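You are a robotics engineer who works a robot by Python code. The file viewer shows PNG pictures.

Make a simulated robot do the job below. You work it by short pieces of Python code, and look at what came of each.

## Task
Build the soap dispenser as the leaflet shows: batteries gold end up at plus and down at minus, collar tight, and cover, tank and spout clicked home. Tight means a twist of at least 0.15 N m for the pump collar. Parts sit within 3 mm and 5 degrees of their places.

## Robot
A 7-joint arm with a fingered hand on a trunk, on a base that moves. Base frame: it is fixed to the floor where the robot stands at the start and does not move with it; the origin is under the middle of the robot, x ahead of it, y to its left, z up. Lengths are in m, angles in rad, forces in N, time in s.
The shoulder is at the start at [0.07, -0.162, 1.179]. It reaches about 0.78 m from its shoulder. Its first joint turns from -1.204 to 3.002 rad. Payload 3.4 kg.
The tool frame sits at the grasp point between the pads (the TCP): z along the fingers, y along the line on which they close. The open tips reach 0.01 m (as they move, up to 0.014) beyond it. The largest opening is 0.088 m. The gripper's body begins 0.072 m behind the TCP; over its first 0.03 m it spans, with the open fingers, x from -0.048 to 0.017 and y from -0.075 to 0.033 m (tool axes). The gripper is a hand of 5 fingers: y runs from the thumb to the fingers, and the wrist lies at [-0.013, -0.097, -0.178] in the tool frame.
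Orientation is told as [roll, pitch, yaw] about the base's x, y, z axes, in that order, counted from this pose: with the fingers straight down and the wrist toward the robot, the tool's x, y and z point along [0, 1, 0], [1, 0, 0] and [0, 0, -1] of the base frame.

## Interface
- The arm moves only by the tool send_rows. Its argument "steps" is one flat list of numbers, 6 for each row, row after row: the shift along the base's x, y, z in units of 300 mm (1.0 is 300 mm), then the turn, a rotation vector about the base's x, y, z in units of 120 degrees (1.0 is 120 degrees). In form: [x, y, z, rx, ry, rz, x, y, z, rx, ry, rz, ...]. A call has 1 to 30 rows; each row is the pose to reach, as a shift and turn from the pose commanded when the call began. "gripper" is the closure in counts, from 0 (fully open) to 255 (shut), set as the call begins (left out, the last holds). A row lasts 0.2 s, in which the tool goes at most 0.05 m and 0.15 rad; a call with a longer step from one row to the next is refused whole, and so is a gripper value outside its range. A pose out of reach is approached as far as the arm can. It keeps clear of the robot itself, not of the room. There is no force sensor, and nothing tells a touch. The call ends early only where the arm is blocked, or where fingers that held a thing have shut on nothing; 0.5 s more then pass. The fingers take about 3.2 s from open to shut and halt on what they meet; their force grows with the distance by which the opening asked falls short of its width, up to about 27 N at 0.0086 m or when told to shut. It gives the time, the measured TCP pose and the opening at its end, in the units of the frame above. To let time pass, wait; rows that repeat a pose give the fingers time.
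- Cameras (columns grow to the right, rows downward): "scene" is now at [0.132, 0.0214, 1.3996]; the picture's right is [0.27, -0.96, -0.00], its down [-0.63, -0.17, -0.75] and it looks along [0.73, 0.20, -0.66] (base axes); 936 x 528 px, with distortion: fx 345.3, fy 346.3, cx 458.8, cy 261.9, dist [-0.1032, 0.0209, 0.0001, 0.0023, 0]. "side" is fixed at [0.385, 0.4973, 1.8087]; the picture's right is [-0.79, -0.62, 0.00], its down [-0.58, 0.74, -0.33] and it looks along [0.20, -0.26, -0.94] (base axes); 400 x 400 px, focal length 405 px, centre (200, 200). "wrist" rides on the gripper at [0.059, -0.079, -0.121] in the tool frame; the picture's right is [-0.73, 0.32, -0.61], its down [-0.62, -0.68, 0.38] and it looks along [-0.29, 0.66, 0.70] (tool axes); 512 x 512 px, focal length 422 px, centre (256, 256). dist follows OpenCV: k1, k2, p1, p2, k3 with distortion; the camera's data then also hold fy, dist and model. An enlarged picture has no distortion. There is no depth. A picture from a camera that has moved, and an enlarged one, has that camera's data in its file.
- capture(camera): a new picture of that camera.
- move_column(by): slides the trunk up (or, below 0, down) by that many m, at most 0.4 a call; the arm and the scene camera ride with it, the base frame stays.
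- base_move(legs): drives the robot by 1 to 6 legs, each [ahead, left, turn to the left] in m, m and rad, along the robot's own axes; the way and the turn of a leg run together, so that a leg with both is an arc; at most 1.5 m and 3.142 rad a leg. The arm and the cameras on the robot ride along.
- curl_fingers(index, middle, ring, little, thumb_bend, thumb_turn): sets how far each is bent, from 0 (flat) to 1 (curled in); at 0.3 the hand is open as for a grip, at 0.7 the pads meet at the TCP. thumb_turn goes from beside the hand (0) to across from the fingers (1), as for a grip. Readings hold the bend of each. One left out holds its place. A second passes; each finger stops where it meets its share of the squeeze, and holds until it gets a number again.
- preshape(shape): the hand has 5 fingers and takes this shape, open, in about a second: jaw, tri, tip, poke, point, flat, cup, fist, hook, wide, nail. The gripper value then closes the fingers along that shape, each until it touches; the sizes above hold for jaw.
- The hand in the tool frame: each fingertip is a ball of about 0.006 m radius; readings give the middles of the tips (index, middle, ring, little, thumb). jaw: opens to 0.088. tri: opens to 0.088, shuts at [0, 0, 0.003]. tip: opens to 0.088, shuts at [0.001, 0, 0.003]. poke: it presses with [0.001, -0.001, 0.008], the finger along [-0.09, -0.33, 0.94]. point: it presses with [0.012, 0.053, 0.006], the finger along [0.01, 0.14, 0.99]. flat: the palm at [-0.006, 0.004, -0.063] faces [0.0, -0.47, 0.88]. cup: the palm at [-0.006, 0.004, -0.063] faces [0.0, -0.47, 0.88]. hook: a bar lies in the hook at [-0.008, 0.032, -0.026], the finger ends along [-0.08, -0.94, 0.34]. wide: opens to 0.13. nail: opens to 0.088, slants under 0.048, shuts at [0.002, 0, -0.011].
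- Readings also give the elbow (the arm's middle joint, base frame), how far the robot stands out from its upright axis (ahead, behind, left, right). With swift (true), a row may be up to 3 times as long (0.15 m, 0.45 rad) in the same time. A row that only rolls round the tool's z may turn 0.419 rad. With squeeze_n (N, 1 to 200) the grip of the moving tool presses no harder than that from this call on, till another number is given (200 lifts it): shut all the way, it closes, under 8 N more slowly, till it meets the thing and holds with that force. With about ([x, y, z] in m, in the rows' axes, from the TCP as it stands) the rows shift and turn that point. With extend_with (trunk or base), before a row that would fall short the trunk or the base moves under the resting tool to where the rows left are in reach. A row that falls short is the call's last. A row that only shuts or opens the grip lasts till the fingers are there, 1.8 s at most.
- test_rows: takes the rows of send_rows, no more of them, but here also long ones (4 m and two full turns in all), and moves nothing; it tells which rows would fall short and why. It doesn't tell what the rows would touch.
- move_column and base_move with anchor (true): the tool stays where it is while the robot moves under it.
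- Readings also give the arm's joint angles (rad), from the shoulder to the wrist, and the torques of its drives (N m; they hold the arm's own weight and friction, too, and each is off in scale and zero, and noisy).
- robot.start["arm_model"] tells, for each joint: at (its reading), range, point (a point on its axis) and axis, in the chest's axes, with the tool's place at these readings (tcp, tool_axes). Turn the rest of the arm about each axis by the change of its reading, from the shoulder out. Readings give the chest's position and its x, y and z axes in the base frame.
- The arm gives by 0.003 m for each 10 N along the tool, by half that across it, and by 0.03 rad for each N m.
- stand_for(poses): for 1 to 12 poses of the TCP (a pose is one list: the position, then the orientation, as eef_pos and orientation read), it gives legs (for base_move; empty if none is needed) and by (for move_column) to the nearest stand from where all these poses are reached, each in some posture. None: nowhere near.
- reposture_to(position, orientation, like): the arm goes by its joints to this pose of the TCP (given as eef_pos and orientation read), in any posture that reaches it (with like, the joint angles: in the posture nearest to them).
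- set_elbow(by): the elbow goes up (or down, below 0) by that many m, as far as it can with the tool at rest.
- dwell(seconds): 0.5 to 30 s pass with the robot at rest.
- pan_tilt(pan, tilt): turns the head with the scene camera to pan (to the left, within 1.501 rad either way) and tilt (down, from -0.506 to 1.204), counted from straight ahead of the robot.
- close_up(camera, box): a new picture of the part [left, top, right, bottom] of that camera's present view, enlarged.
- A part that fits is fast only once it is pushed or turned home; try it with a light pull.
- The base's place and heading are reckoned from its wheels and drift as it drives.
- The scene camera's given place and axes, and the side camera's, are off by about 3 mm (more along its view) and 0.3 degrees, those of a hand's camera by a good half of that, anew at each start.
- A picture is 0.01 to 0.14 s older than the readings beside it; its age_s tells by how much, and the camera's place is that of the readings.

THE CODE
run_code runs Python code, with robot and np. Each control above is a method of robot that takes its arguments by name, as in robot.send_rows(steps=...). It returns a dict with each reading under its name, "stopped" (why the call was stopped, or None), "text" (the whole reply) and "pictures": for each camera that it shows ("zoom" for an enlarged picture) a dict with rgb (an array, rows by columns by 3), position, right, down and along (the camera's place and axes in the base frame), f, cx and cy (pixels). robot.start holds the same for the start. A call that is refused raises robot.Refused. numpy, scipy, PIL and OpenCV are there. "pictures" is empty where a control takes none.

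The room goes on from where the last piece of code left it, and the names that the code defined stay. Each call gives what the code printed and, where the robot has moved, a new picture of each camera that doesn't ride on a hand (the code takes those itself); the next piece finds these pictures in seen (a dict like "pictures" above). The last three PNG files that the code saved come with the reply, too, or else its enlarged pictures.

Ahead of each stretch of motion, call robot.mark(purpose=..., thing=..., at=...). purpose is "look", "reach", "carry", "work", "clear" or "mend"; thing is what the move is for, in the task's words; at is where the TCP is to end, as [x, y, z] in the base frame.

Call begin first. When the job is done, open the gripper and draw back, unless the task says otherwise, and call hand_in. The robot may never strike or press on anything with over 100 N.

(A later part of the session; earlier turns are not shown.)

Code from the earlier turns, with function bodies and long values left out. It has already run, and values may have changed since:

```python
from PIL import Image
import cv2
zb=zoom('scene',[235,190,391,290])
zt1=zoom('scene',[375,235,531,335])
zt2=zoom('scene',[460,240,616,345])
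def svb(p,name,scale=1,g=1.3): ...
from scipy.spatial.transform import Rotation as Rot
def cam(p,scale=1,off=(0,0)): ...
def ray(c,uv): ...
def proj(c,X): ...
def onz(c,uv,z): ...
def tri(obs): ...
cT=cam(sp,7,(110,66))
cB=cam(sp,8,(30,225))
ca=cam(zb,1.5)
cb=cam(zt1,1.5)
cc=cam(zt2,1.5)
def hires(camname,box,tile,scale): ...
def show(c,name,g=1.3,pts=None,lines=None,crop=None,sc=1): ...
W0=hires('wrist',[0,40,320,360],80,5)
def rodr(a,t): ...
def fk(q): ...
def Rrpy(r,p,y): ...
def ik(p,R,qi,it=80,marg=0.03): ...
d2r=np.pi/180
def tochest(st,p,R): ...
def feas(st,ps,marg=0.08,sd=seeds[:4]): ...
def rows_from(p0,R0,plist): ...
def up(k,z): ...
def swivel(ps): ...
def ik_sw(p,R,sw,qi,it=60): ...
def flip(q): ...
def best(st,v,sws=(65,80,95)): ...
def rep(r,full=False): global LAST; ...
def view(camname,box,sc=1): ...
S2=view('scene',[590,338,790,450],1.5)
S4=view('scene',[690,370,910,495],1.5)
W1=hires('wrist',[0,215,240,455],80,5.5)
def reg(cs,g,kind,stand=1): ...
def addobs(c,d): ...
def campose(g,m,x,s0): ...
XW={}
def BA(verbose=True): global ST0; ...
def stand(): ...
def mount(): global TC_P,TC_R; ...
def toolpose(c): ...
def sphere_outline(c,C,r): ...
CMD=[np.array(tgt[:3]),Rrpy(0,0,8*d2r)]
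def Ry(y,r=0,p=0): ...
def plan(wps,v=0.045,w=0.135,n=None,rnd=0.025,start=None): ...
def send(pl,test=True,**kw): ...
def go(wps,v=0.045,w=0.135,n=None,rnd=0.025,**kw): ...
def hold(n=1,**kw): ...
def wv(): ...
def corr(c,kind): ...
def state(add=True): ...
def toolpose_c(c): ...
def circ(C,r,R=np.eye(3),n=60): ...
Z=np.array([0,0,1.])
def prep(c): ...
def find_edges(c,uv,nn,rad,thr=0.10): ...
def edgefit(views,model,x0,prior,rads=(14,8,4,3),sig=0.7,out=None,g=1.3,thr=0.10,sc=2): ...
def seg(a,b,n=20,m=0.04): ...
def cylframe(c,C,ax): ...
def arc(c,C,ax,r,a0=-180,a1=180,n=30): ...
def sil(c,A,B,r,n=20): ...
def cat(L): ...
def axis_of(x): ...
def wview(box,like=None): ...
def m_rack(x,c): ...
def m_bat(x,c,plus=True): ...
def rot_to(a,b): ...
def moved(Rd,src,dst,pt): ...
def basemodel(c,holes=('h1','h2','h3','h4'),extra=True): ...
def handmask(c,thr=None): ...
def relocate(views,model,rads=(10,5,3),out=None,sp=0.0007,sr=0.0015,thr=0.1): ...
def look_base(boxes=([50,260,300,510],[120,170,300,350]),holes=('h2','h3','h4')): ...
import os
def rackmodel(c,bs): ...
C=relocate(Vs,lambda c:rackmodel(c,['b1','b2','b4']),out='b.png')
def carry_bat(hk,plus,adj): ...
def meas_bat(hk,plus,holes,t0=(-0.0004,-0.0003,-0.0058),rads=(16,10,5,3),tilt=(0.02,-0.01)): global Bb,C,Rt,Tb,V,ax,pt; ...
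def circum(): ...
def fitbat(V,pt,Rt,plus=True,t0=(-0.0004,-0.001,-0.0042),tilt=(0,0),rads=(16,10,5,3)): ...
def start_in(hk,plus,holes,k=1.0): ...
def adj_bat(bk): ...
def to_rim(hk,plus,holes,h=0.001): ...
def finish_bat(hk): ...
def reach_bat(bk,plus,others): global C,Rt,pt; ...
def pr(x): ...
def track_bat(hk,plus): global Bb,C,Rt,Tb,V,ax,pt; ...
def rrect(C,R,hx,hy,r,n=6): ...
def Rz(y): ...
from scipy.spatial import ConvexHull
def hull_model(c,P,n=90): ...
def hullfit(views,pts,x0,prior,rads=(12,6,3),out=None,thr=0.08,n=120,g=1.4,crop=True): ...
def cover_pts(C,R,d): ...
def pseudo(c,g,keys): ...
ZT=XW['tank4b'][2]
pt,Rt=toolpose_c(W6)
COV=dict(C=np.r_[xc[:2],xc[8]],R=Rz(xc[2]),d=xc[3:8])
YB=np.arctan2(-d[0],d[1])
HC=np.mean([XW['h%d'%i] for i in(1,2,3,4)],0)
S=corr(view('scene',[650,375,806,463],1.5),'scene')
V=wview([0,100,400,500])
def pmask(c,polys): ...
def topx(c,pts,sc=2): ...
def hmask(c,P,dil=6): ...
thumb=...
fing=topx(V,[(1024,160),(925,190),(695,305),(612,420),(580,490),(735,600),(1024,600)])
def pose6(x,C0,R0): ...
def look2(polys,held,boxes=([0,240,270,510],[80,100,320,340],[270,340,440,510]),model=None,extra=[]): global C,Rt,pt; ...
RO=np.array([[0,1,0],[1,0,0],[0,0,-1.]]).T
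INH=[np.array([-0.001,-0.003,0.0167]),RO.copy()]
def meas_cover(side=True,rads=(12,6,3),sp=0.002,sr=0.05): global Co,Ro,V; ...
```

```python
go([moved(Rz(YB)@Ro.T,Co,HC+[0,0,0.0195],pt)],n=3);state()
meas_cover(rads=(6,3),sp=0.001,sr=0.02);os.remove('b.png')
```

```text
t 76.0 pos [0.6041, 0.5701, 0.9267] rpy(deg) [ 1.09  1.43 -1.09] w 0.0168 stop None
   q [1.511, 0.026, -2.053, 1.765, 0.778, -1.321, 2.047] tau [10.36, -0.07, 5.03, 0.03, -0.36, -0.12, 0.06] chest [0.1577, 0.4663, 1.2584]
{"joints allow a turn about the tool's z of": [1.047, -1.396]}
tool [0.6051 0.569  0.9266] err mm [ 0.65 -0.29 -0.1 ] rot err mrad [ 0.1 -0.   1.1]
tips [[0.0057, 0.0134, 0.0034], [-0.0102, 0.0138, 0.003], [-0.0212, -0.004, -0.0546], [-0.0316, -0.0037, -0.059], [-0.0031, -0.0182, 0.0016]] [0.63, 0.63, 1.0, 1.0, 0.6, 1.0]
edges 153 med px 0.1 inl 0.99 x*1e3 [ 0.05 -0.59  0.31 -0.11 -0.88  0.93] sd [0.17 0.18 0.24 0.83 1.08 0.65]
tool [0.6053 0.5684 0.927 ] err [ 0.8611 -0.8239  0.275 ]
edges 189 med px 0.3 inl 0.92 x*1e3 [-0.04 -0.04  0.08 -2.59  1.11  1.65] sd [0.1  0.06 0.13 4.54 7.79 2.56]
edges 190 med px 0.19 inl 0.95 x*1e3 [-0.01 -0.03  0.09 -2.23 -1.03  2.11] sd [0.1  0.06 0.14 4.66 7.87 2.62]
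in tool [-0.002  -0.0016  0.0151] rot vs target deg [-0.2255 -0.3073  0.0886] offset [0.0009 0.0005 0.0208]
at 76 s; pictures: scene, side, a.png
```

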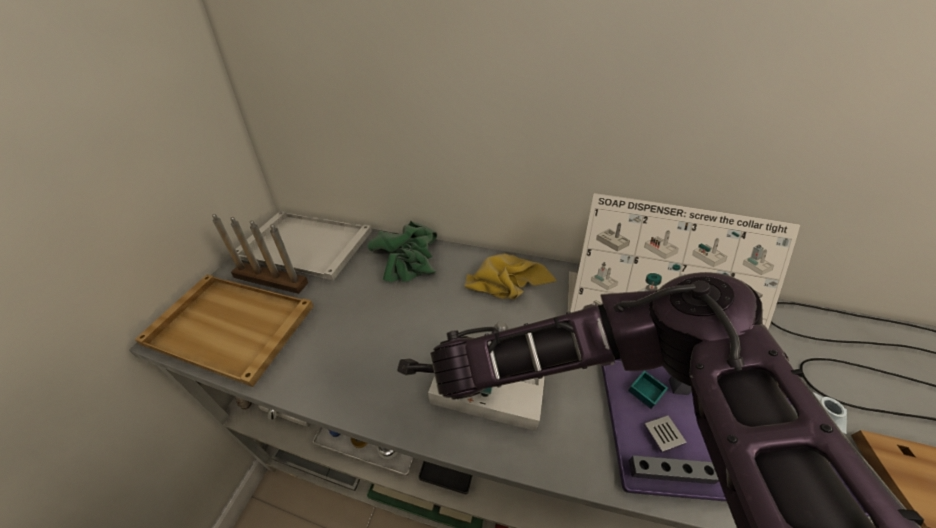

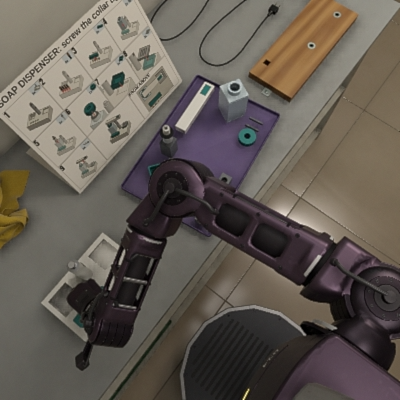

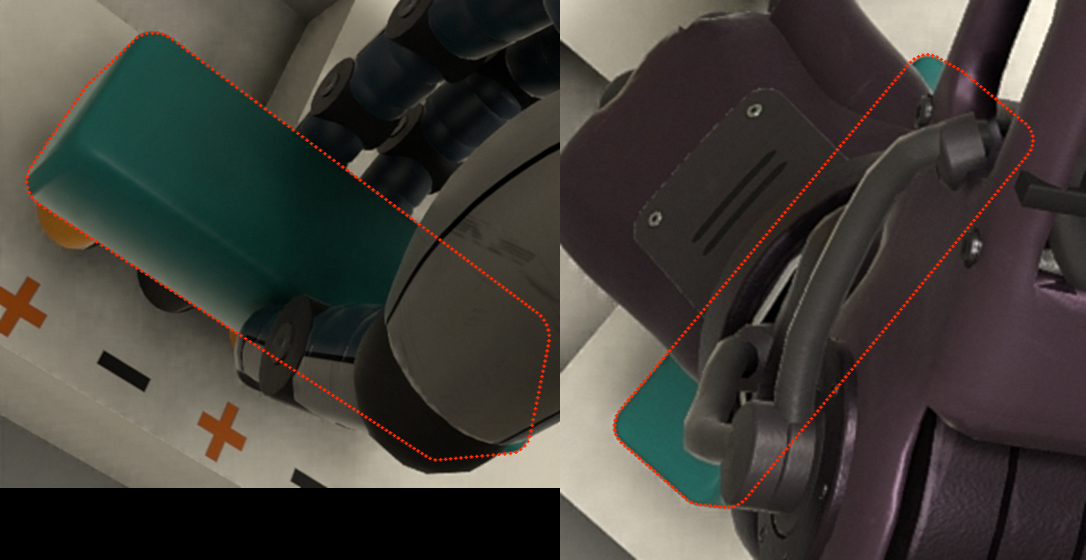

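```python
def tare():
    global TAU0;TAU0=np.array(LAST['joint torques'])
def force():
    q=np.array(LAST['joint angles']);J=fk(q)[2];dt=np.array(LAST['joint torques'])-TAU0
    sg=np.array([.5,.6,.3,.2,.12,.1,.05]);A=np.vstack([J.T/sg[:,None],np.diag([0,0,0,1/.3,1/.3,1/.3])])
    w=np.linalg.lstsq(A,np.r_[dt/sg,np.zeros(6)],rcond=None)[0];print('force by hand N',np.round(w[:3],1),'moment',np.round(w[3:],2));return w
tare()
p=CMD[0]+[-0.0007,-0.0002,0]
send([(p-[0,0,dd],CMD[1]) for dd in (0.001,0.003,0.006,0.010,0.014,0.017,0.019)]);state();force()
meas_cover(rads=(10,6,3),sp=0.001,sr=0.02);os.remove('b.png')
```

```text
t 77.7 pos [0.6043, 0.5698, 0.9087] rpy(deg) [ 1.09  1.38 -1.09] w 0.0164 stop None
   q [1.466, 0.017, -2.073, 1.73, 0.735, -1.306, 2.054] tau [9.34, 0.12, 4.31, 0.32, -0.21, 0.15, 0.06] chest [0.1577, 0.4659, 1.2584]
{"joints allow a turn about the tool's z of": [1.047, -1.396]}
tool [0.605  0.569  0.9076] err mm [ 1.27 -0.06 -0.09] rot err mrad [ 1.9 -1.6 -0.2]
tips [[0.0057, 0.0134, 0.0034], [-0.0102, 0.0138, 0.003], [-0.0212, -0.004, -0.0546], [-0.0316, -0.0037, -0.059], [-0.0031, -0.0182, 0.0016]] [0.63, 0.63, 1.0, 1.0, 0.6, 1.0]
force by hand N [-0.4 -0.  -2.8] moment [ 0.16 -0.06  0.09]
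edges 137 med px 0.07 inl 0.97 x*1e3 [-0.81 -0.15 -0.37 -0.41  0.6   0.88] sd [0.14 0.2  0.27 1.08 1.25 0.66]
tool [0.6042 0.5689 0.9072] err [ 0.4391 -0.1921 -0.4765]
edges 187 med px 0.23 inl 0.88 x*1e3 [ 0.14 -0.39 -0.04 -3.77  2.13  8.98] sd [0.09 0.06 0.14 4.62 8.51 2.76]
edges 184 med px 0.2 inl 0.92 x*1e3 [ 0.15 -0.39 -0.01 -5.06  0.75  9.26] sd [0.1  0.06 0.15 4.68 8.61 2.81]
edges 181 med px 0.15 inl 0.96 x*1e3 [ 0.17 -0.38 -0.   -5.36  0.05  9.57] sd [0.1  0.06 0.16 4.76 8.69 2.87]
in tool [-0.0023 -0.0014  0.0151] rot vs target deg [-0.4446 -0.3117  0.5635] offset [-0.0001  0.0006  0.0011]
at 78 s; pictures: scene, side, a.png
```

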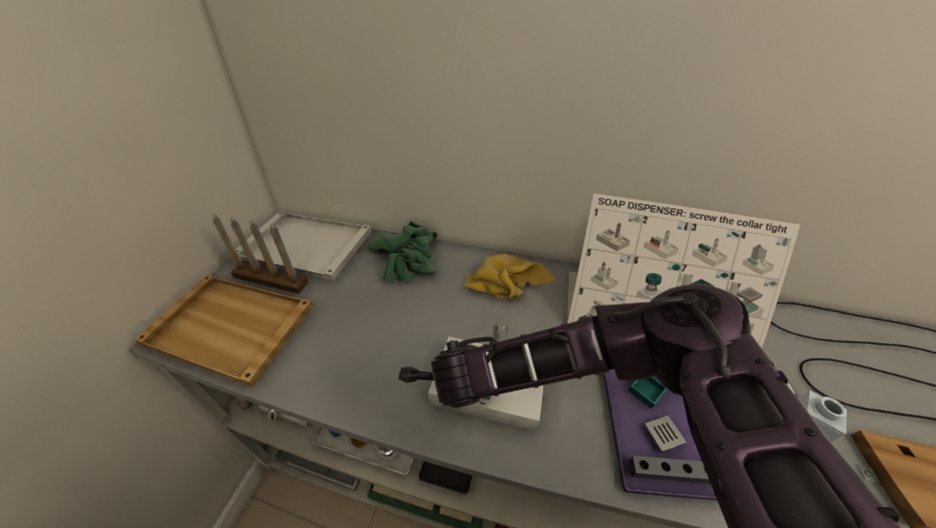

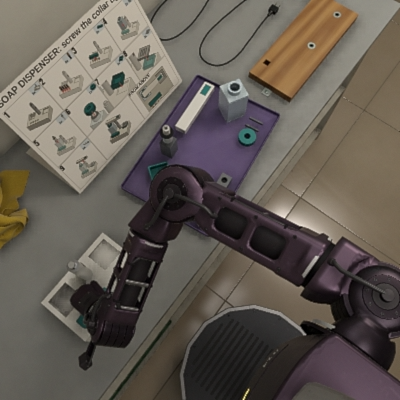

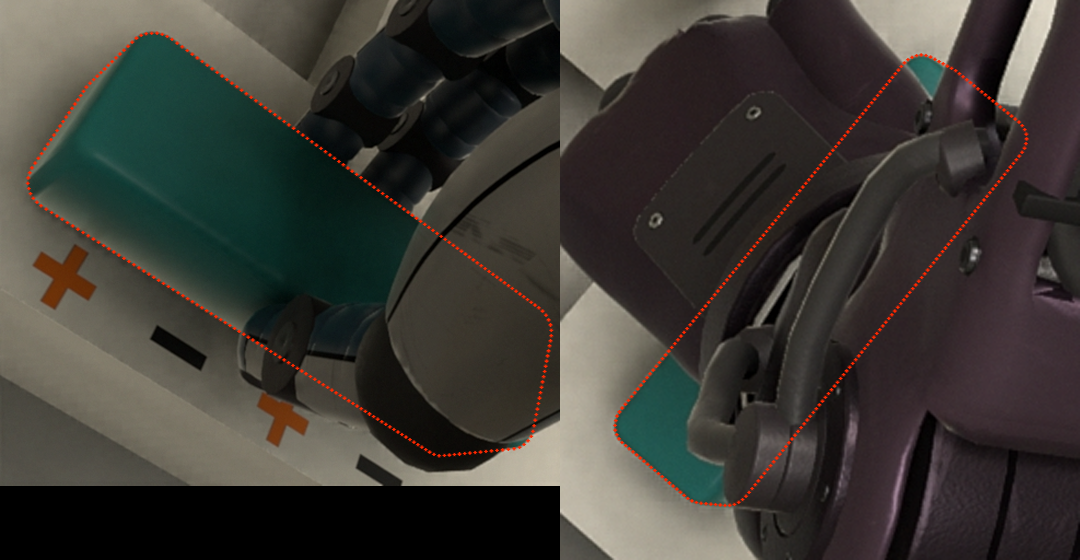

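```python
robot.mark(purpose='work',thing='press the battery cover home',at=[float(HC[0]),float(HC[1]),0.905])
p=CMD[0].copy()
send([(p-[0,0,dd],CMD[1]) for dd in (0.002,0.0045,0.007,0.0085)]);state();force()
meas_cover(rads=(10,6,3),sp=0.0015,sr=0.02);os.remove('b.png')
```

```text
t 78.6 pos [0.6047, 0.5683, 0.9062] rpy(deg) [ 1.15  0.97 -1.26] w 0.0169 stop None
   q [1.457, 0.016, -2.075, 1.723, 0.721, -1.307, 2.058] tau [4.45, -1.51, 1.95, 1.29, 0.99, 0.89, -0.03] chest [0.1566, 0.4652, 1.2586]
{"joints allow a turn about the tool's z of": [1.047, -2.793]}
tool [0.604  0.5685 0.9047] err mm [ 0.2  -0.55  5.52] rot err mrad [ 0.9 -8.8 -1. ]
tips [[0.0055, 0.0132, 0.0027], [-0.0102, 0.0138, 0.003], [-0.0212, -0.004, -0.0546], [-0.0316, -0.0037, -0.059], [-0.0039, -0.018, 0.0021]] [0.63, 0.63, 1.0, 1.0, 0.6, 1.0]
force by hand N [ -2.7   2.3 -13.4] moment [-0.05 -0.02 -0.01]
edges 136 med px 0.08 inl 0.99 x*1e3 [ 0.48 -0.19  0.24  0.32 -0.49  0.64] sd [0.14 0.2  0.27 1.1  1.25 0.66]
tool [0.6045 0.5684 0.905 ] err [ 0.7781 -0.6542  5.7697]
edges 188 med px 0.29 inl 0.89 x*1e3 [ 0.11 -0.25  0.85  7.98 -9.77  4.13] sd [0.09 0.06 0.14 4.4  8.19 2.7 ]
edges 186 med px 0.22 inl 0.92 x*1e3 [ 0.09 -0.25  0.82  5.86 -6.12  2.6 ] sd [0.1  0.06 0.15 4.59 8.55 2.84]
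edges 186 med px 0.15 inl 0.94 x*1e3 [ 0.1  -0.24  0.82  6.18 -6.36  3.2 ] sd [0.1  0.06 0.15 4.61 8.59 2.86]
in tool [-0.0025 -0.0013  0.0143] rot vs target deg [-0.1102 -1.1512  0.6765] offset [ 0.0005 -0.0001 -0.0004]
at 79 s; pictures: scene, side, a.png
```

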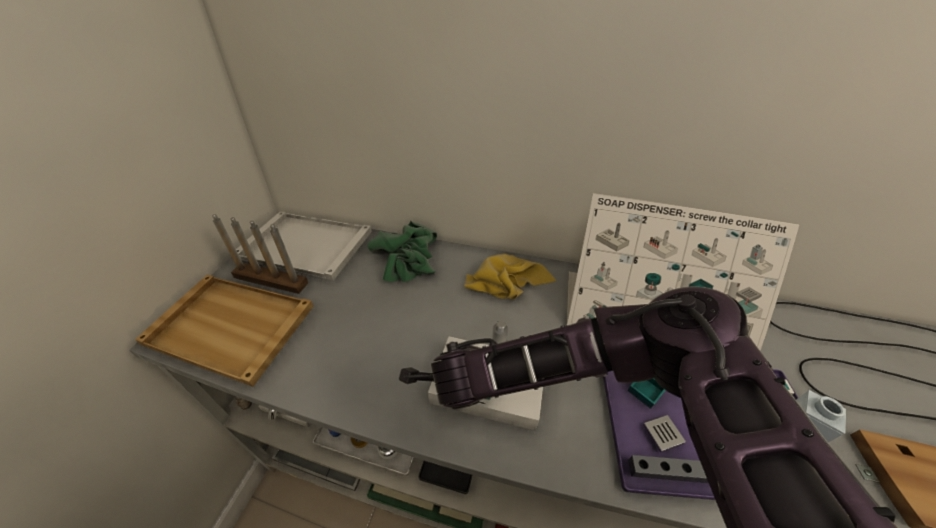

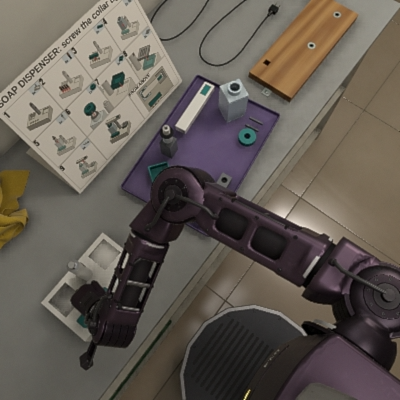

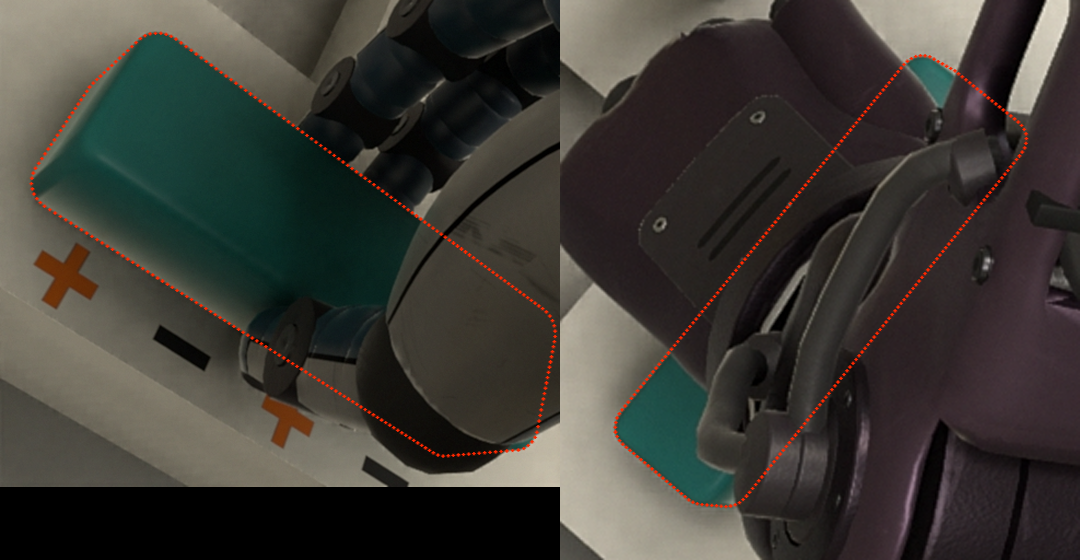

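```python
robot.mark(purpose='work',thing='light pull on the battery cover',at=[float(HC[0]),float(HC[1]),0.907])
p=CMD[0].copy()
send([(p+[0,0,dd],CMD[1]) for dd in (0.003,0.007,0.0095)]);state();force()
meas_cover(rads=(10,6,3),sp=0.0015,sr=0.02);os.remove('b.png')
```

```text
t 79.6 pos [0.6043, 0.5683, 0.9066] rpy(deg) [ 1.09  1.32 -1.26] w 0.0165 stop None
   q [1.475, 0.016, -2.084, 1.733, 0.74, -1.302, 2.065] tau [12.08, -1.69, 6.48, 0.32, -0.73, 0.32, 0.11] chest [0.1584, 0.4646, 1.2574]
{"joints allow a turn about the tool's z of": [1.047, -1.396]}
tool [0.6035 0.5673 0.9076] err mm [-0.29 -1.72 -1.14] rot err mrad [-1.8 -0.7 -2.8]
tips [[0.0065, 0.0131, 0.0023], [-0.0073, 0.0142, 0.003], [-0.0212, -0.004, -0.0546], [-0.0316, -0.0037, -0.059], [-0.0021, -0.019, 0.0017]] [0.63, 0.63, 1.0, 1.0, 0.6, 1.0]
force by hand N [-0.1  2.6  3.3] moment [-0.03  0.08  0.05]
edges 140 med px 0.09 inl 0.99 x*1e3 [ 1.   -0.37 -1.19  0.5  -0.09  1.93] sd [0.14 0.19 0.25 1.   1.16 0.66]
tool [0.6046 0.5672 0.9063] err [ 0.8341 -1.8937 -2.3533]
edges 186 med px 0.72 inl 0.61 x*1e3 [ -0.36   0.39  -0.45 -33.93  -1.54 -14.84] sd [0.1  0.07 0.19 5.55 9.57 3.29]
edges 183 med px 0.42 inl 0.72 x*1e3 [ -0.46   0.66  -0.27 -26.82 -12.81 -15.02] sd [0.1  0.09 0.2  6.09 9.18 3.4 ]
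edges 155 med px 0.19 inl 0.94 x*1e3 [ -0.25   1.05  -0.71  -8.23 -14.71  -6.8 ] sd [0.15 0.15 0.29 8.62 8.93 4.82]
in tool [-0.0015 -0.0015  0.015 ] rot vs target deg [-0.732  -1.5059  0.2606] offset [ 0.0002 -0.0003  0.0003]
at 80 s; pictures: scene, side, a.png
```

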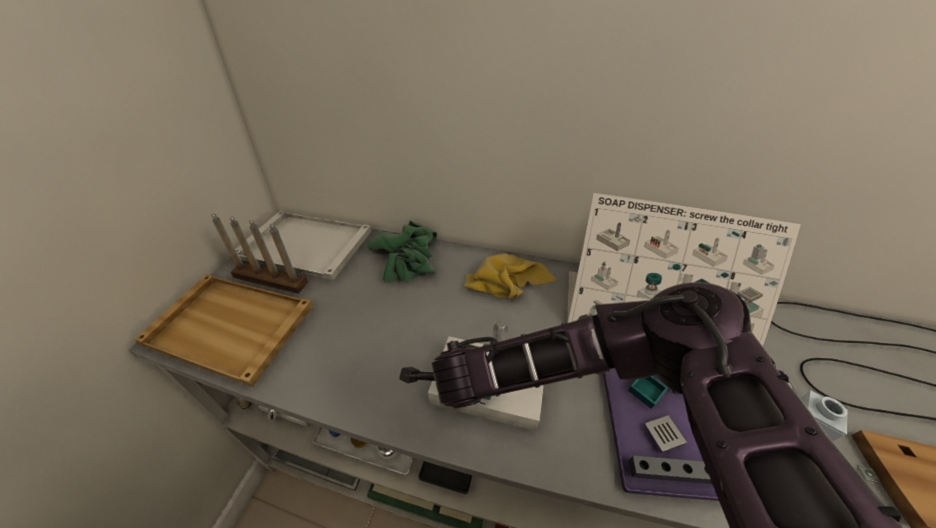

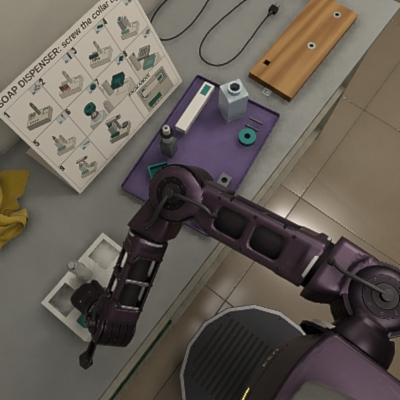

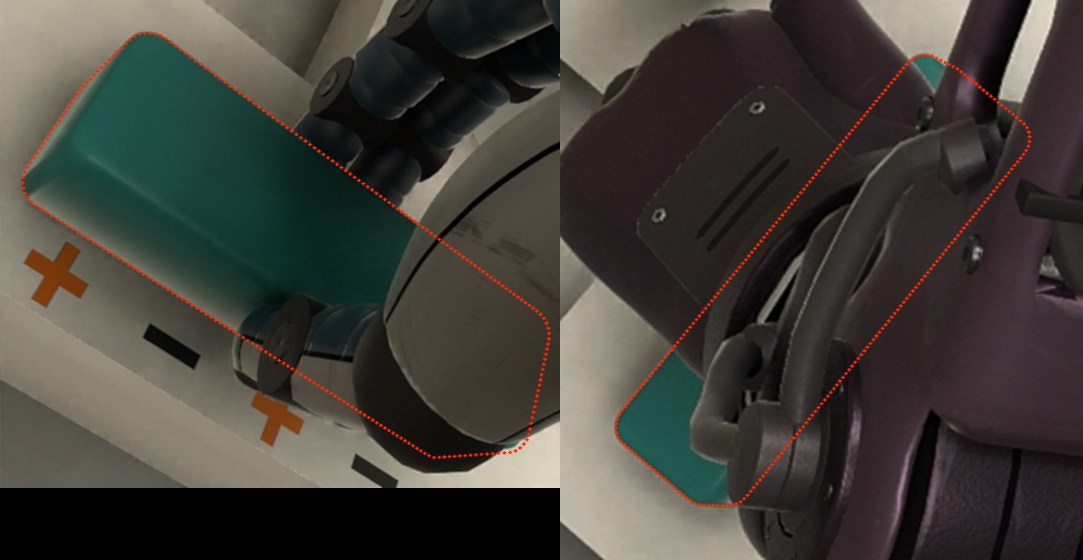

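```python
send([(CMD[0]+[0,0,0.0015],CMD[1])]);state();force()
meas_cover(rads=(10,6,3),sp=0.0015,sr=0.01);os.remove('b.png')
Sd=corr(view('side',[30,225,160,355],2),'side');show(Sd,'c.png',1.2,pts=[XW[k] for k in ['base_FL','base_BL','base_BR','tk_BL','dp_BR','post']])
```

```text
t 80.0 pos [0.6043, 0.5682, 0.9067] rpy(deg) [ 0.92  1.26 -1.38] w 0.0165 stop None
   q [1.475, 0.014, -2.084, 1.733, 0.742, -1.304, 2.065] tau [12.43, -2.03, 7.33, 0.34, -0.93, 0.33, 0.11] chest [0.1584, 0.4645, 1.2576]
{"joints allow a turn about the tool's z of": [1.047, -1.396]}
tool [0.6035 0.5673 0.9077] err mm [-0.28 -1.81 -2.5 ] rot err mrad [-2.7 -0.5 -3.9]
tips [[0.0064, 0.0139, 0.0032], [-0.0073, 0.0142, 0.003], [-0.0212, -0.004, -0.0546], [-0.0316, -0.0037, -0.059], [-0.0022, -0.0184, 0.0017]] [0.63, 0.63, 1.0, 1.0, 0.6, 1.0]
force by hand N [-0.1  3.5  5.2] moment [-0.11  0.08  0.03]
edges 141 med px 0.1 inl 0.98 x*1e3 [ 0.85 -0.55 -1.26  0.88 -0.56  1.67] sd [0.14 0.19 0.24 0.96 1.11 0.66]
tool [0.6045 0.5669 0.9064] err [ 0.7309 -2.1326 -3.7751]
edges 187 med px 0.39 inl 0.76 x*1e3 [ 0.25  0.19 -0.33 -0.04  7.17  3.71] sd [0.09 0.07 0.16 4.65 6.72 2.74]
edges 184 med px 0.23 inl 0.89 x*1e3 [ 0.3   0.4  -0.42  6.5   4.25  6.5 ] sd [0.09 0.06 0.15 4.31 6.68 2.65]
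edges 181 med px 0.09 inl 0.94 x*1e3 [ 0.3   0.42 -0.43  7.24  2.51  6.31] sd [0.09 0.06 0.16 4.45 6.72 2.69]
in tool [-0.0011 -0.0012  0.0155] rot vs target deg [-0.3419 -1.3786  0.5398] offset [ 0.0004 -0.0001 -0.    ]
at 80 s; pictures: scene, side, a.png, c.png
```

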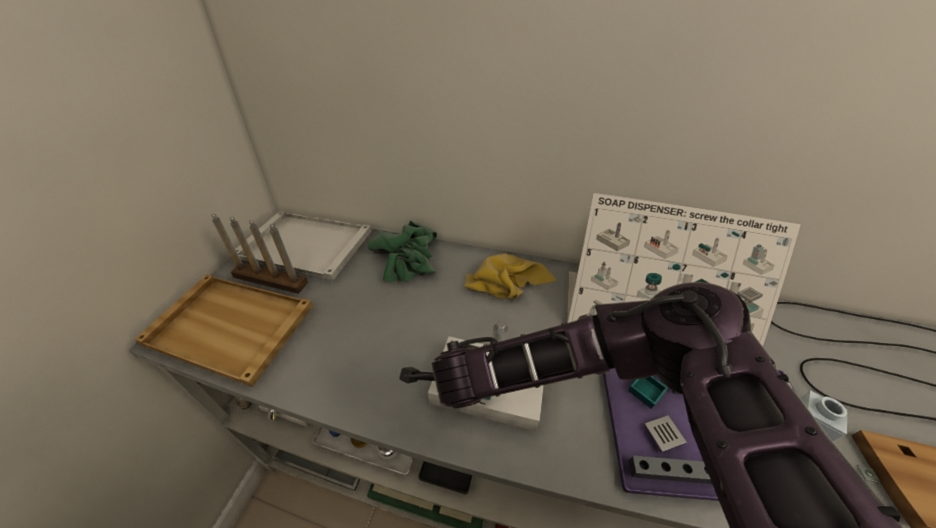

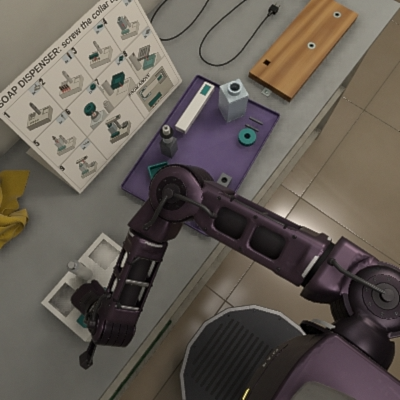

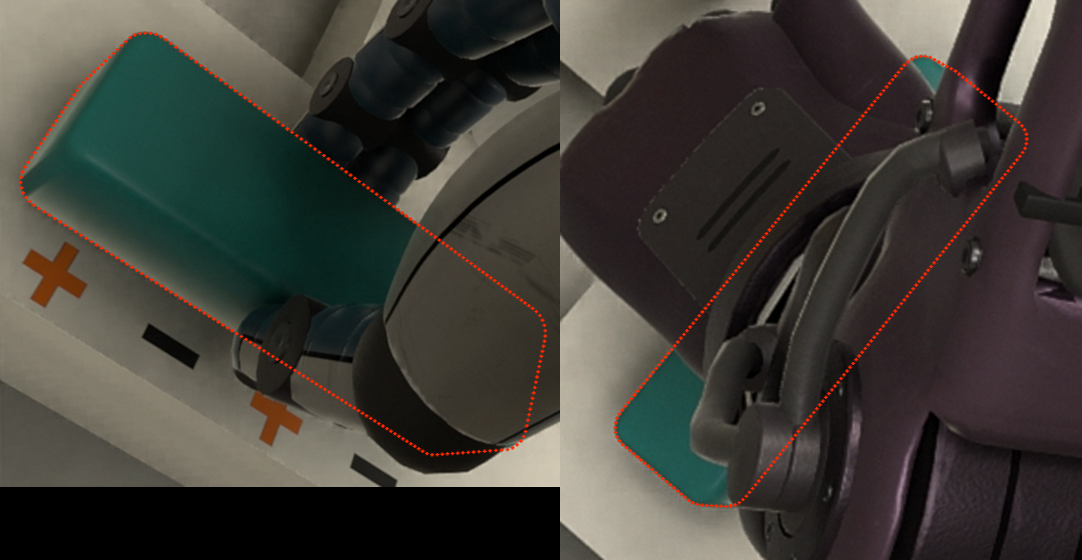

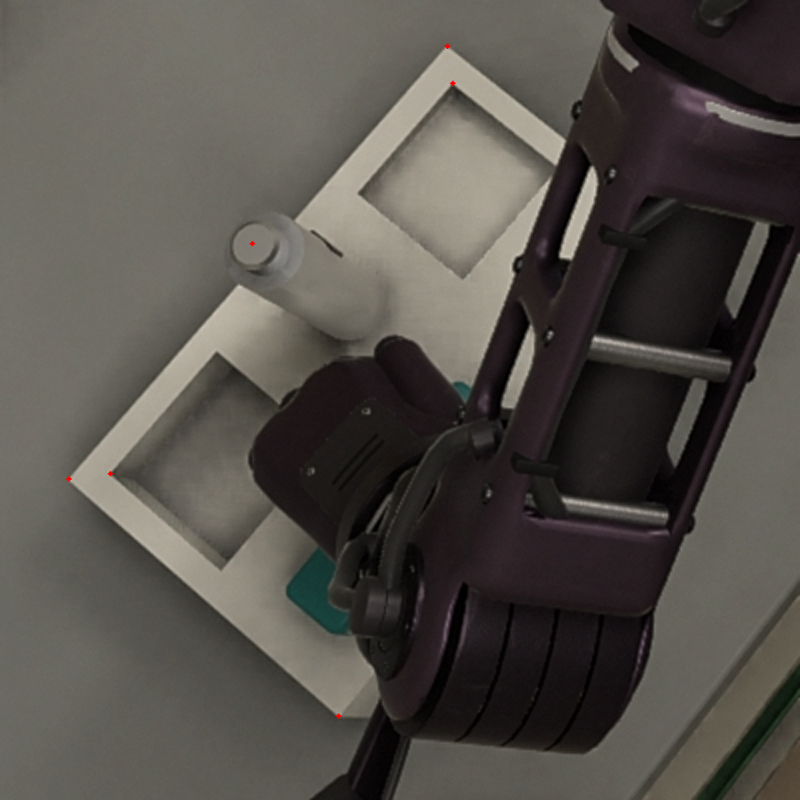

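```python
def box_pts(C,R,hx,hy,H): return np.array(C)+np.array([[sx*hx,sy*hy,z] for z in(0,H) for sx,sy in((1,1),(-1,1),(-1,-1),(1,-1))])@R.T
def box_edges(c,C,R,hx,hy,H,n=16,vis=None):
    P=box_pts(C,R,hx,hy,H);F={'b':([0,1,2,3],-R[:,2]),'t':([4,5,6,7],R[:,2]),'y+':([0,1,5,4],R[:,1]),'x-':([1,2,6,5],-R[:,0]),'y-':([2,3,7,6],-R[:,1]),'x+':([3,0,4,7],R[:,0])}
    key=('vis',round(H,2),round(hy,2))
    if key not in c:
        E=set()
        for idx,nv in F.values():
            d=c['P']-P[idx].mean(0)
            if d@nv/np.linalg.norm(d)>0.03:
                for i in range(4):E.add(tuple(sorted((idx[i],idx[(i+1)%4]))))
        c[key]=sorted(E)
    return cat([seg(P[a],P[b],n) for a,b in c[key]])
def tank_model(c,C,R,d,n=16):
    h,H,Hn,ro,ri=d;T_=C+R[:,2]*Hn
    return cat([box_edges(c,C,R,h,h,H,n),arc(c,T_,R[:,2],ro),arc(c,T_,R[:,2],ri)])
tc=np.mean([XW['tank%d'%i] for i in(1,2,3,4)],0)
xt=edgefit([cT,cc,S4],lambda x,c:tank_model(c,np.r_[x[:2],ZT],Rz(x[2]),x[3:]),[tc[0],tc[1],-27.7*d2r,0.0267,0.0965,0.1115,0.0163,0.0123],lambda x:np.zeros(1),rads=(6,4,3))
TANK=dict(C=np.r_[xt[:2],ZT],R=Rz(xt[2]),d=xt[3:]);print(xt[2]/d2r)
def panel(views,model,name,S=600,g=1.3):
    ims=[]
    for c in views:
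        uv=proj(c,model(c)[0]);lo=np.maximum(uv.min(0)-25,0).astype(int);hi=np.minimum(uv.max(0)+25,c['img'].shape[1::-1]).astype(int)
        im=np.clip(c['img'][lo[1]:hi[1],lo[0]:hi[0]]*g,0,255).astype(np.uint8);k=S/max(im.shape[:2]);im=cv2.resize(im,None,fx=k,fy=k,interpolation=cv2.INTER_CUBIC)
        for q in (uv-lo)*k-0.5:
            if np.all(np.abs(q)<1e4): cv2.circle(im,(int(q[0]*16),int(q[1]*16)),18,(255,40,0),-1,cv2.LINE_AA,4)
        im=im[:S,:S];ims.append(np.pad(im,((0,S-im.shape[0]),(0,0),(0,0))))
    Image.fromarray(np.hstack(ims)).save(name)
panel([cT,cc,S4],lambda c:tank_model(c,TANK['C'],TANK['R'],TANK['d']),'a.png',g=1.1)
# pump: top point T, depths below it
def pump_model(c,T_,ax,d,body=True):
    r1,z1,r2,z2,r3,z3,r4,z4=d
    E=[arc(c,T_,ax,r1,100,260,12),sil(c,T_-0.001*ax,T_-z1*ax,r1,6),arc(c,T_-z1*ax,ax,r2,-130,130,26),sil(c,T_-z1*ax,T_-z2*ax,r2,10),arc(c,T_-z2*ax,ax,r2,-80,80,16),arc(c,T_-z2*ax,ax,r3,90,145,10),arc(c,T_-z2*ax,ax,r3,215,270,10),arc(c,T_-z3*ax,ax,r3,-80,80,30)]
    if body: E+=[sil(c,T_-(z3+0.016)*ax,T_-z4*ax,r4,10),arc(c,T_-z4*ax,ax,r4,-80,80,24)]
    return cat(E)
xp=edgefit([cT,W0,S2],lambda x,c:pump_model(c,x[:3],Z,x[3:]),np.r_[XW['pump_top'],0.004,0.008,0.0075,0.026,0.016,0.029,0.0113,0.058],lambda x:np.zeros(1),rads=(10,6,4,3),thr=0.06)
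PUMP=dict(T=xp[:3],d=xp[3:])
panel([cT,W0,S2],lambda c:pump_model(c,PUMP['T'],Z,PUMP['d']),'b.png')
PK=np.mean([XW[k] for k in['tk_FL','tk_FR','tk_BR','tk_BL']],0);print('pocket',PK,XW['tk_BL']-XW['tk_FR'],'post',XW['post'])
show(W1,'c.png',1.5,lines=[[XW['tk_BL']-d*Z,XW['tk_BR']-d*Z] for d in(0.02,0.03)]+[[XW['dp_BL']-d*Z,XW['dp_BR']-d*Z] for d in(0.005,0.012)],crop=[50,200,1050,1000],sc=1.4)
# index finger joints in the tool frame
ct=dict(P=TC_P,R=TC_R,f=421.7,cx=256,cy=256)
for nm,uv,xx in [('PIP.69',(277,239),0.017),('DIP.69',(238,278),0.014),('PIP.3',(298,207.5),0.017),('DIP.3',(270.5,222.5),0.014)]:
    d=ray(ct,uv);print(nm,ct['P']+d*(xx-ct['P'][0])/d[0])
```

```text
Traceback (most recent call last):
  File "code56", line 18, in <module>
    xt=edgefit([cT,cc,S4],lambda x,c:tank_model(c,np.r_[x[:2],ZT],Rz(x[2]),x[3:]),[tc[0],tc[1],-27.7*d2r,0.0267,0.0965,0.1115,0.0163,0.0123],lambda x:np.zeros(1),rads=(6,4,3))
  File "code27", line 26, in edgefit
    m,ok=find_edges(c,uv,nn,rad,thr);meas.append((m,nn,ok))
         ~~~~~~~~~~^^^^^^^^^^^^^^^^^
  File "code27", line 10, in find_edges
    lg=prep(c);s=np.arange(-rad,rad+.01,0.5)
  File "code27", line 7, in prep
    if 'lg' not in c: c['lg']=[gaussian_filter(np.sqrt(c['img'][:,:,k].astype(float)+4),1.0) for k in range(3)]
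                                                       ~^^^^^^^
KeyError: 'img'
at 80 s; pictures: none, as the robot has not moved
```

```python
for c_,z_ in((ca,zb),(cb,zt1),(cc,zt2)): c_['img']=cv2.resize(np.asarray(z_['rgb']).astype(np.uint8),None,fx=1.5,fy=1.5,interpolation=cv2.INTER_CUBIC)
xt=edgefit([cT,cc,S4],lambda x,c:tank_model(c,np.r_[x[:2],ZT],Rz(x[2]),x[3:]),[tc[0],tc[1],-27.7*d2r,0.0267,0.0965,0.1115,0.0163,0.0123],lambda x:np.zeros(1),rads=(6,4,3))
TANK=dict(C=np.r_[xt[:2],ZT],R=Rz(xt[2]),d=xt[3:]);print(xt[2]/d2r)
def panel(views,model,name,S=600,g=1.3):
    ims=[]
    for c in views:
        uv=proj(c,model(c)[0]);lo=np.maximum(uv.min(0)-25,0).astype(int);hi=np.minimum(uv.max(0)+25,c['img'].shape[1::-1]).astype(int)
        im=np.clip(c['img'][lo[1]:hi[1],lo[0]:hi[0]]*g,0,255).astype(np.uint8);k=S/max(im.shape[:2]);im=cv2.resize(im,None,fx=k,fy=k,interpolation=cv2.INTER_CUBIC)
        for q in (uv-lo)*k-0.5:
            if np.all(np.abs(q)<1e4): cv2.circle(im,(int(q[0]*16),int(q[1]*16)),18,(255,40,0),-1,cv2.LINE_AA,4)
        im=im[:S,:S];ims.append(np.pad(im,((0,S-im.shape[0]),(0,0),(0,0))))
    Image.fromarray(np.hstack(ims)).save(name)
panel([cT,cc,S4],lambda c:tank_model(c,TANK['C'],TANK['R'],TANK['d']),'a.png',g=1.1)
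def pump_model(c,T_,ax,d,body=True):
    r1,z1,r2,z2,r3,z3,r4,z4=d
    E=[arc(c,T_,ax,r1,100,260,12),sil(c,T_-0.001*ax,T_-z1*ax,r1,6),arc(c,T_-z1*ax,ax,r2,-130,130,26),sil(c,T_-z1*ax,T_-z2*ax,r2,10),arc(c,T_-z2*ax,ax,r2,-80,80,16),arc(c,T_-z2*ax,ax,r3,90,145,10),arc(c,T_-z2*ax,ax,r3,215,270,10),arc(c,T_-z3*ax,ax,r3,-80,80,30)]
    if body: E+=[sil(c,T_-(z3+0.016)*ax,T_-z4*ax,r4,10),arc(c,T_-z4*ax,ax,r4,-80,80,24)]
    return cat(E)
xp=edgefit([cT,W0,S2],lambda x,c:pump_model(c,x[:3],Z,x[3:]),np.r_[XW['pump_top'],0.004,0.008,0.0075,0.026,0.016,0.029,0.0113,0.058],lambda x:np.zeros(1),rads=(10,6,4,3),thr=0.06)
PUMP=dict(T=xp[:3],d=xp[3:])
panel([cT,W0,S2],lambda c:pump_model(c,PUMP['T'],Z,PUMP['d']),'b.png')
PK=np.mean([XW[k] for k in['tk_FL','tk_FR','tk_BR','tk_BL']],0);print('pocket',PK,XW['tk_BL']-XW['tk_FR'],'post',XW['post'])
show(W1,'c.png',1.5,lines=[[XW['tk_BL']-d*Z,XW['tk_BR']-d*Z] for d in(0.02,0.03)]+[[XW['dp_BL']-d*Z,XW['dp_BR']-d*Z] for d in(0.005,0.012)],crop=[50,200,1050,1000],sc=1.4)
ct=dict(P=TC_P,R=TC_R,f=421.7,cx=256,cy=256)
for nm,uv,xx in [('PIP.69',(277,239),0.017),('DIP.69',(238,278),0.014),('PIP.3',(298,207.5),0.017),('DIP.3',(270.5,222.5),0.014)]:
    d=ray(ct,uv);print(nm,ct['P']+d*(xx-ct['P'][0])/d[0])
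```

```text
edges 502 med px 0.45 inl 0.92 x*1e3 [ 675.29  -36.18 -481.02   26.91   96.2   110.25   16.77   12.31] sd [0.05 0.04 1.38 0.02 0.07 0.09 0.1  0.05]
-27.56045563188381
edges 518 med px 0.13 inl 0.95 x*1e3 [731.43 159.97 983.23   3.93   9.15   8.1   27.71  16.71  30.69  11.89  62.97] sd [0.05 0.03 0.17 0.06 0.19 0.03 0.19 0.06 0.19 0.05 0.21]
pocket [0.6694 0.5955 0.891 ] [ 0.0547  0.0554 -0.    ] post [0.6703 0.5256 1.0105]
PIP.69 [ 0.017   0.0176 -0.0306]
DIP.69 [ 0.014   0.0137 -0.007 ]
PIP.3 [ 0.017   0.0307 -0.0358]
DIP.3 [ 0.014   0.0421 -0.0121]
at 80 s; pictures: a.png, b.png, c.png
```

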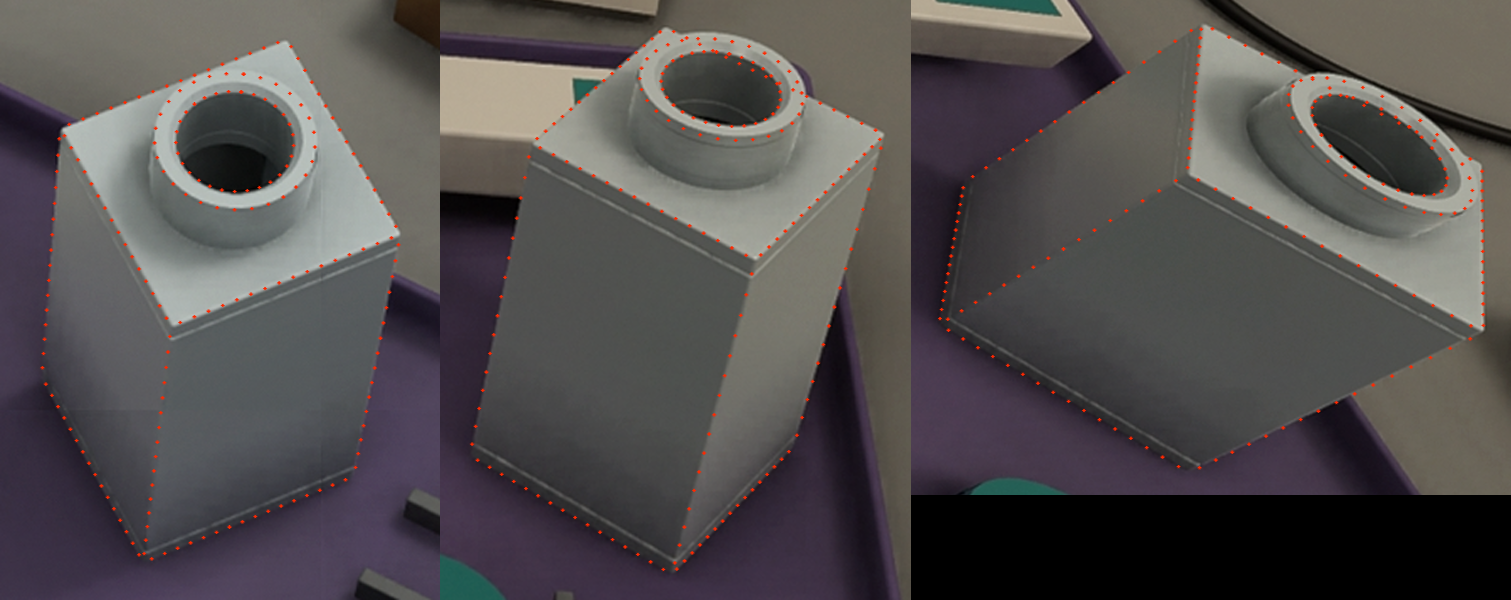

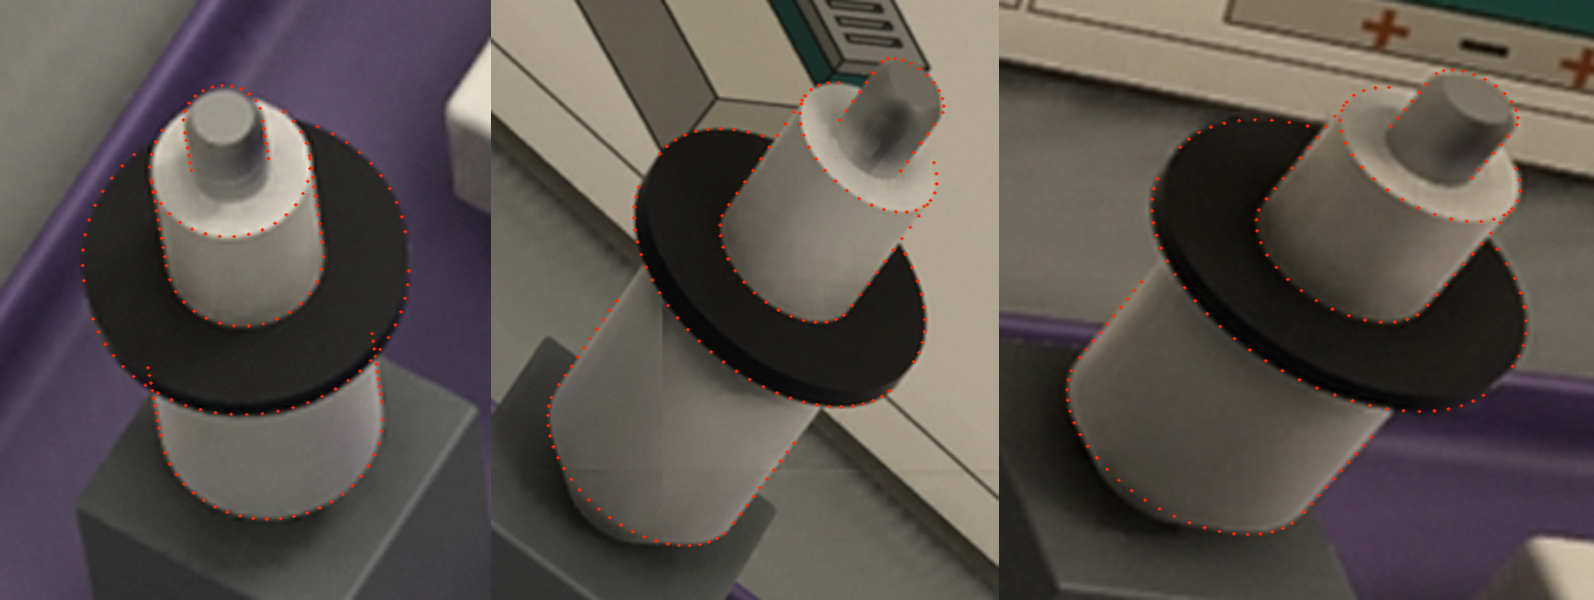

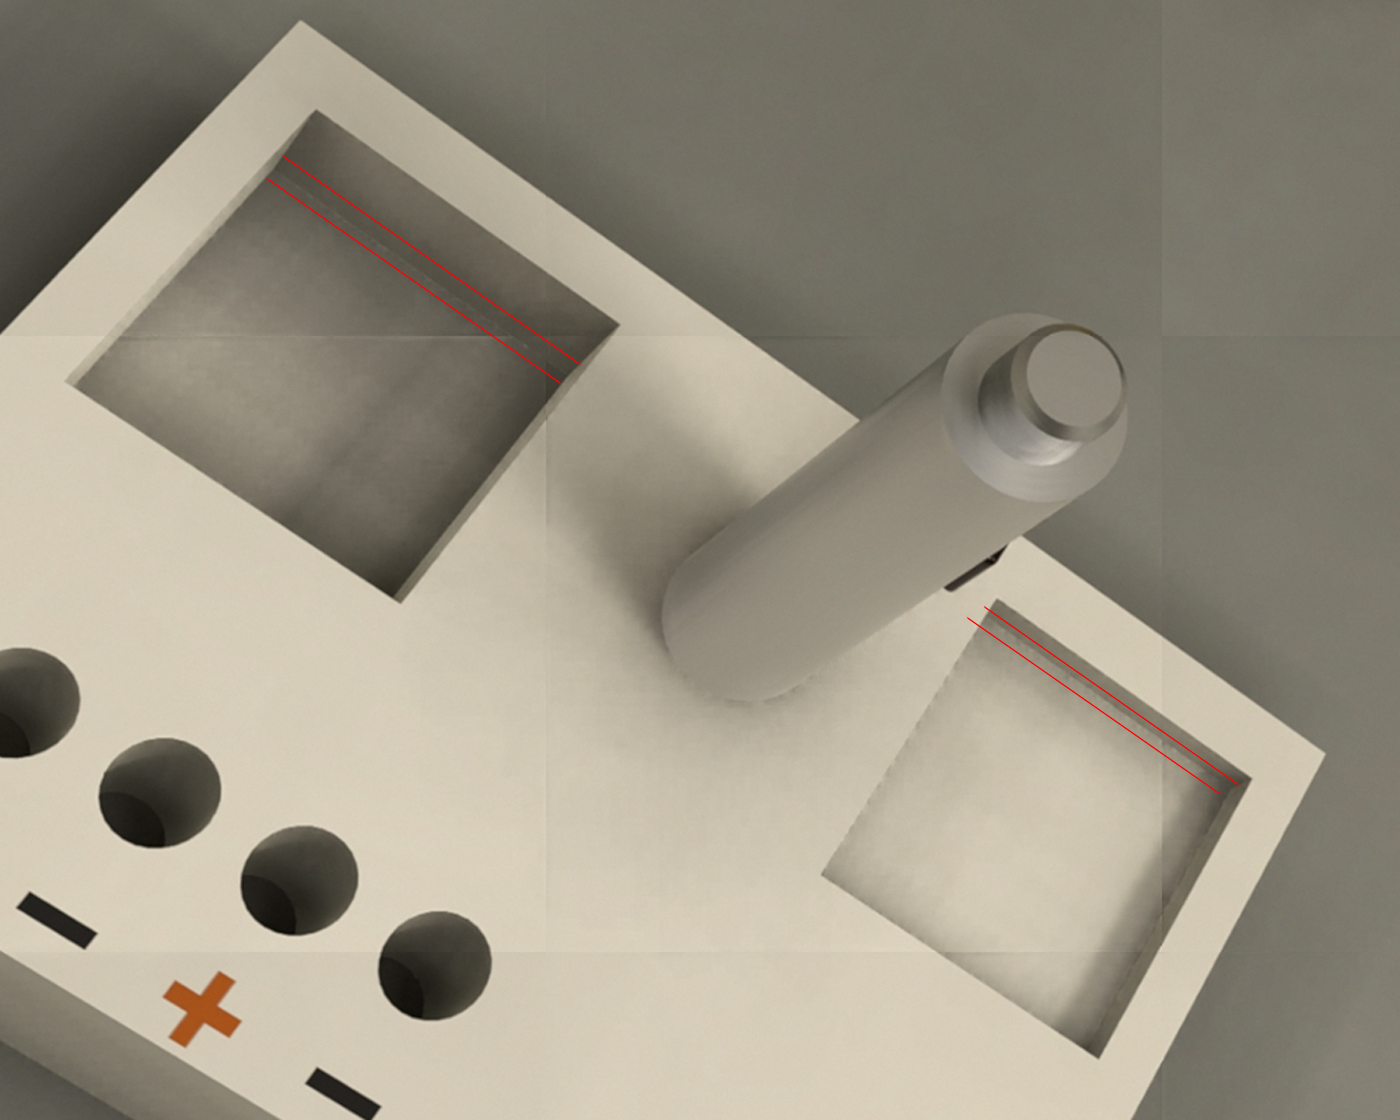

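```python
robot.mark(purpose='clear',thing='battery cover',at=[0.59,0.56,0.96])
send([(CMD[0]-[0,0,0.003],CMD[1])]*5,gripper=140)
g=TANK['C']+[0.001,0.001,0.0962-0.0055];yt=xt[2]/d2r
robot.mark(purpose='reach',thing='tank',at=[float(v) for v in g])
go([(CMD[0]+[-0.008,0,0.06],Ry(0)),((g[0]-0.003,g[1]+0.003,0.997),Ry(yt)),(g,Ry(yt))],rnd=0.015,gripper=45)
state()
S=corr(view('scene',[400,315,600,428],1.2),'scene');Sd=corr(view('side',[35,228,155,348],1),'side')
BK=['base_FL','base_FR','base_BR','base_BL','base_FRbot','base_FLbot','h1','h2','h3','h4','tk_FL','tk_FR','tk_BL','tk_BR','dp_FL','dp_FR','dp_BR','dp_BL','post']
BC=np.mean([XW[k] for k in BK[:4]],0)
def base_shift(views):
    def m(x,c):
        P,Tn=basemodel(c,());return (P-BC)@Rz(x[2]).T+BC+[x[0],x[1],0],Tn
    return edgefit(views,m,np.zeros(3),lambda x:x/0.01,rads=(5,3))
base_shift([Sd]);base_shift([cB]);base_shift([S])
show(S,'b.png',1.2,lines=[rrect(HC,Rz(YB),0.013,0.046,0.0045),rrect(HC+0.021*Z,Rz(YB),0.013,0.046,0.0045)])
V=wview([60,190,370,500]);pt,Rt=toolpose_c(V)
show(V,'a.png',1.2,sc=2,pts=tank_model(V,TANK['C'],TANK['R'],TANK['d'])[0])
```

```text
t 81.5 pos [0.6039, 0.5691, 0.9073] rpy(deg) [ 1.09  1.49 -1.15] w 0.0394 stop None
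   q [1.475, 0.014, -2.08, 1.73, 0.742, -1.299, 2.059] tau [10.71, 0.54, 4.72, -0.02, -0.35, -0.16, 0.06] chest [0.1583, 0.4654, 1.2583]
{"joints allow a turn about the tool's z of": [1.047, -1.396]}
t 86.2 pos [0.6788, -0.0332, 0.9425] rpy(deg) [ -0.11   0.06 -27.5 ] w 0.0719 stop None
   q [1.585, 1.222, -2.117, 1.299, 1.136, -0.562, 0.944] tau [7.44, -0.02, 4.8, -1.21, -0.19, 0.22, 0.06] chest [0.1564, 0.4623, 1.2586]
{"joints allow a turn about the tool's z of": [1.571, -0.175]}
tool [ 0.6801 -0.0342  0.9436] err mm [3.85 1.03 0.45] rot err mrad [-1.8  1.1  1.2]
tips [[0.008, 0.0416, 0.0041], [-0.0068, 0.0428, 0.0046], [-0.0208, -0.0055, -0.0462], [-0.0304, -0.0076, -0.0519], [0.0006, -0.0433, 0.0023]] [0.37, 0.37, 0.95, 0.96, 0.38, 0.98]
edges 288 med px 0.17 inl 0.99 x*1e3 [ 0.54 -0.   -0.69] sd [0.09 0.08 1.23]
edges 284 med px 0.43 inl 0.99 x*1e3 [-0.05  0.16  0.23] sd [0.04 0.03 0.55]
edges 283 med px 0.29 inl 1.0 x*1e3 [ 0.55 -0.13 -0.47] sd [0.05 0.04 0.73]
at 86 s; pictures: scene, side, b.png, a.png
```

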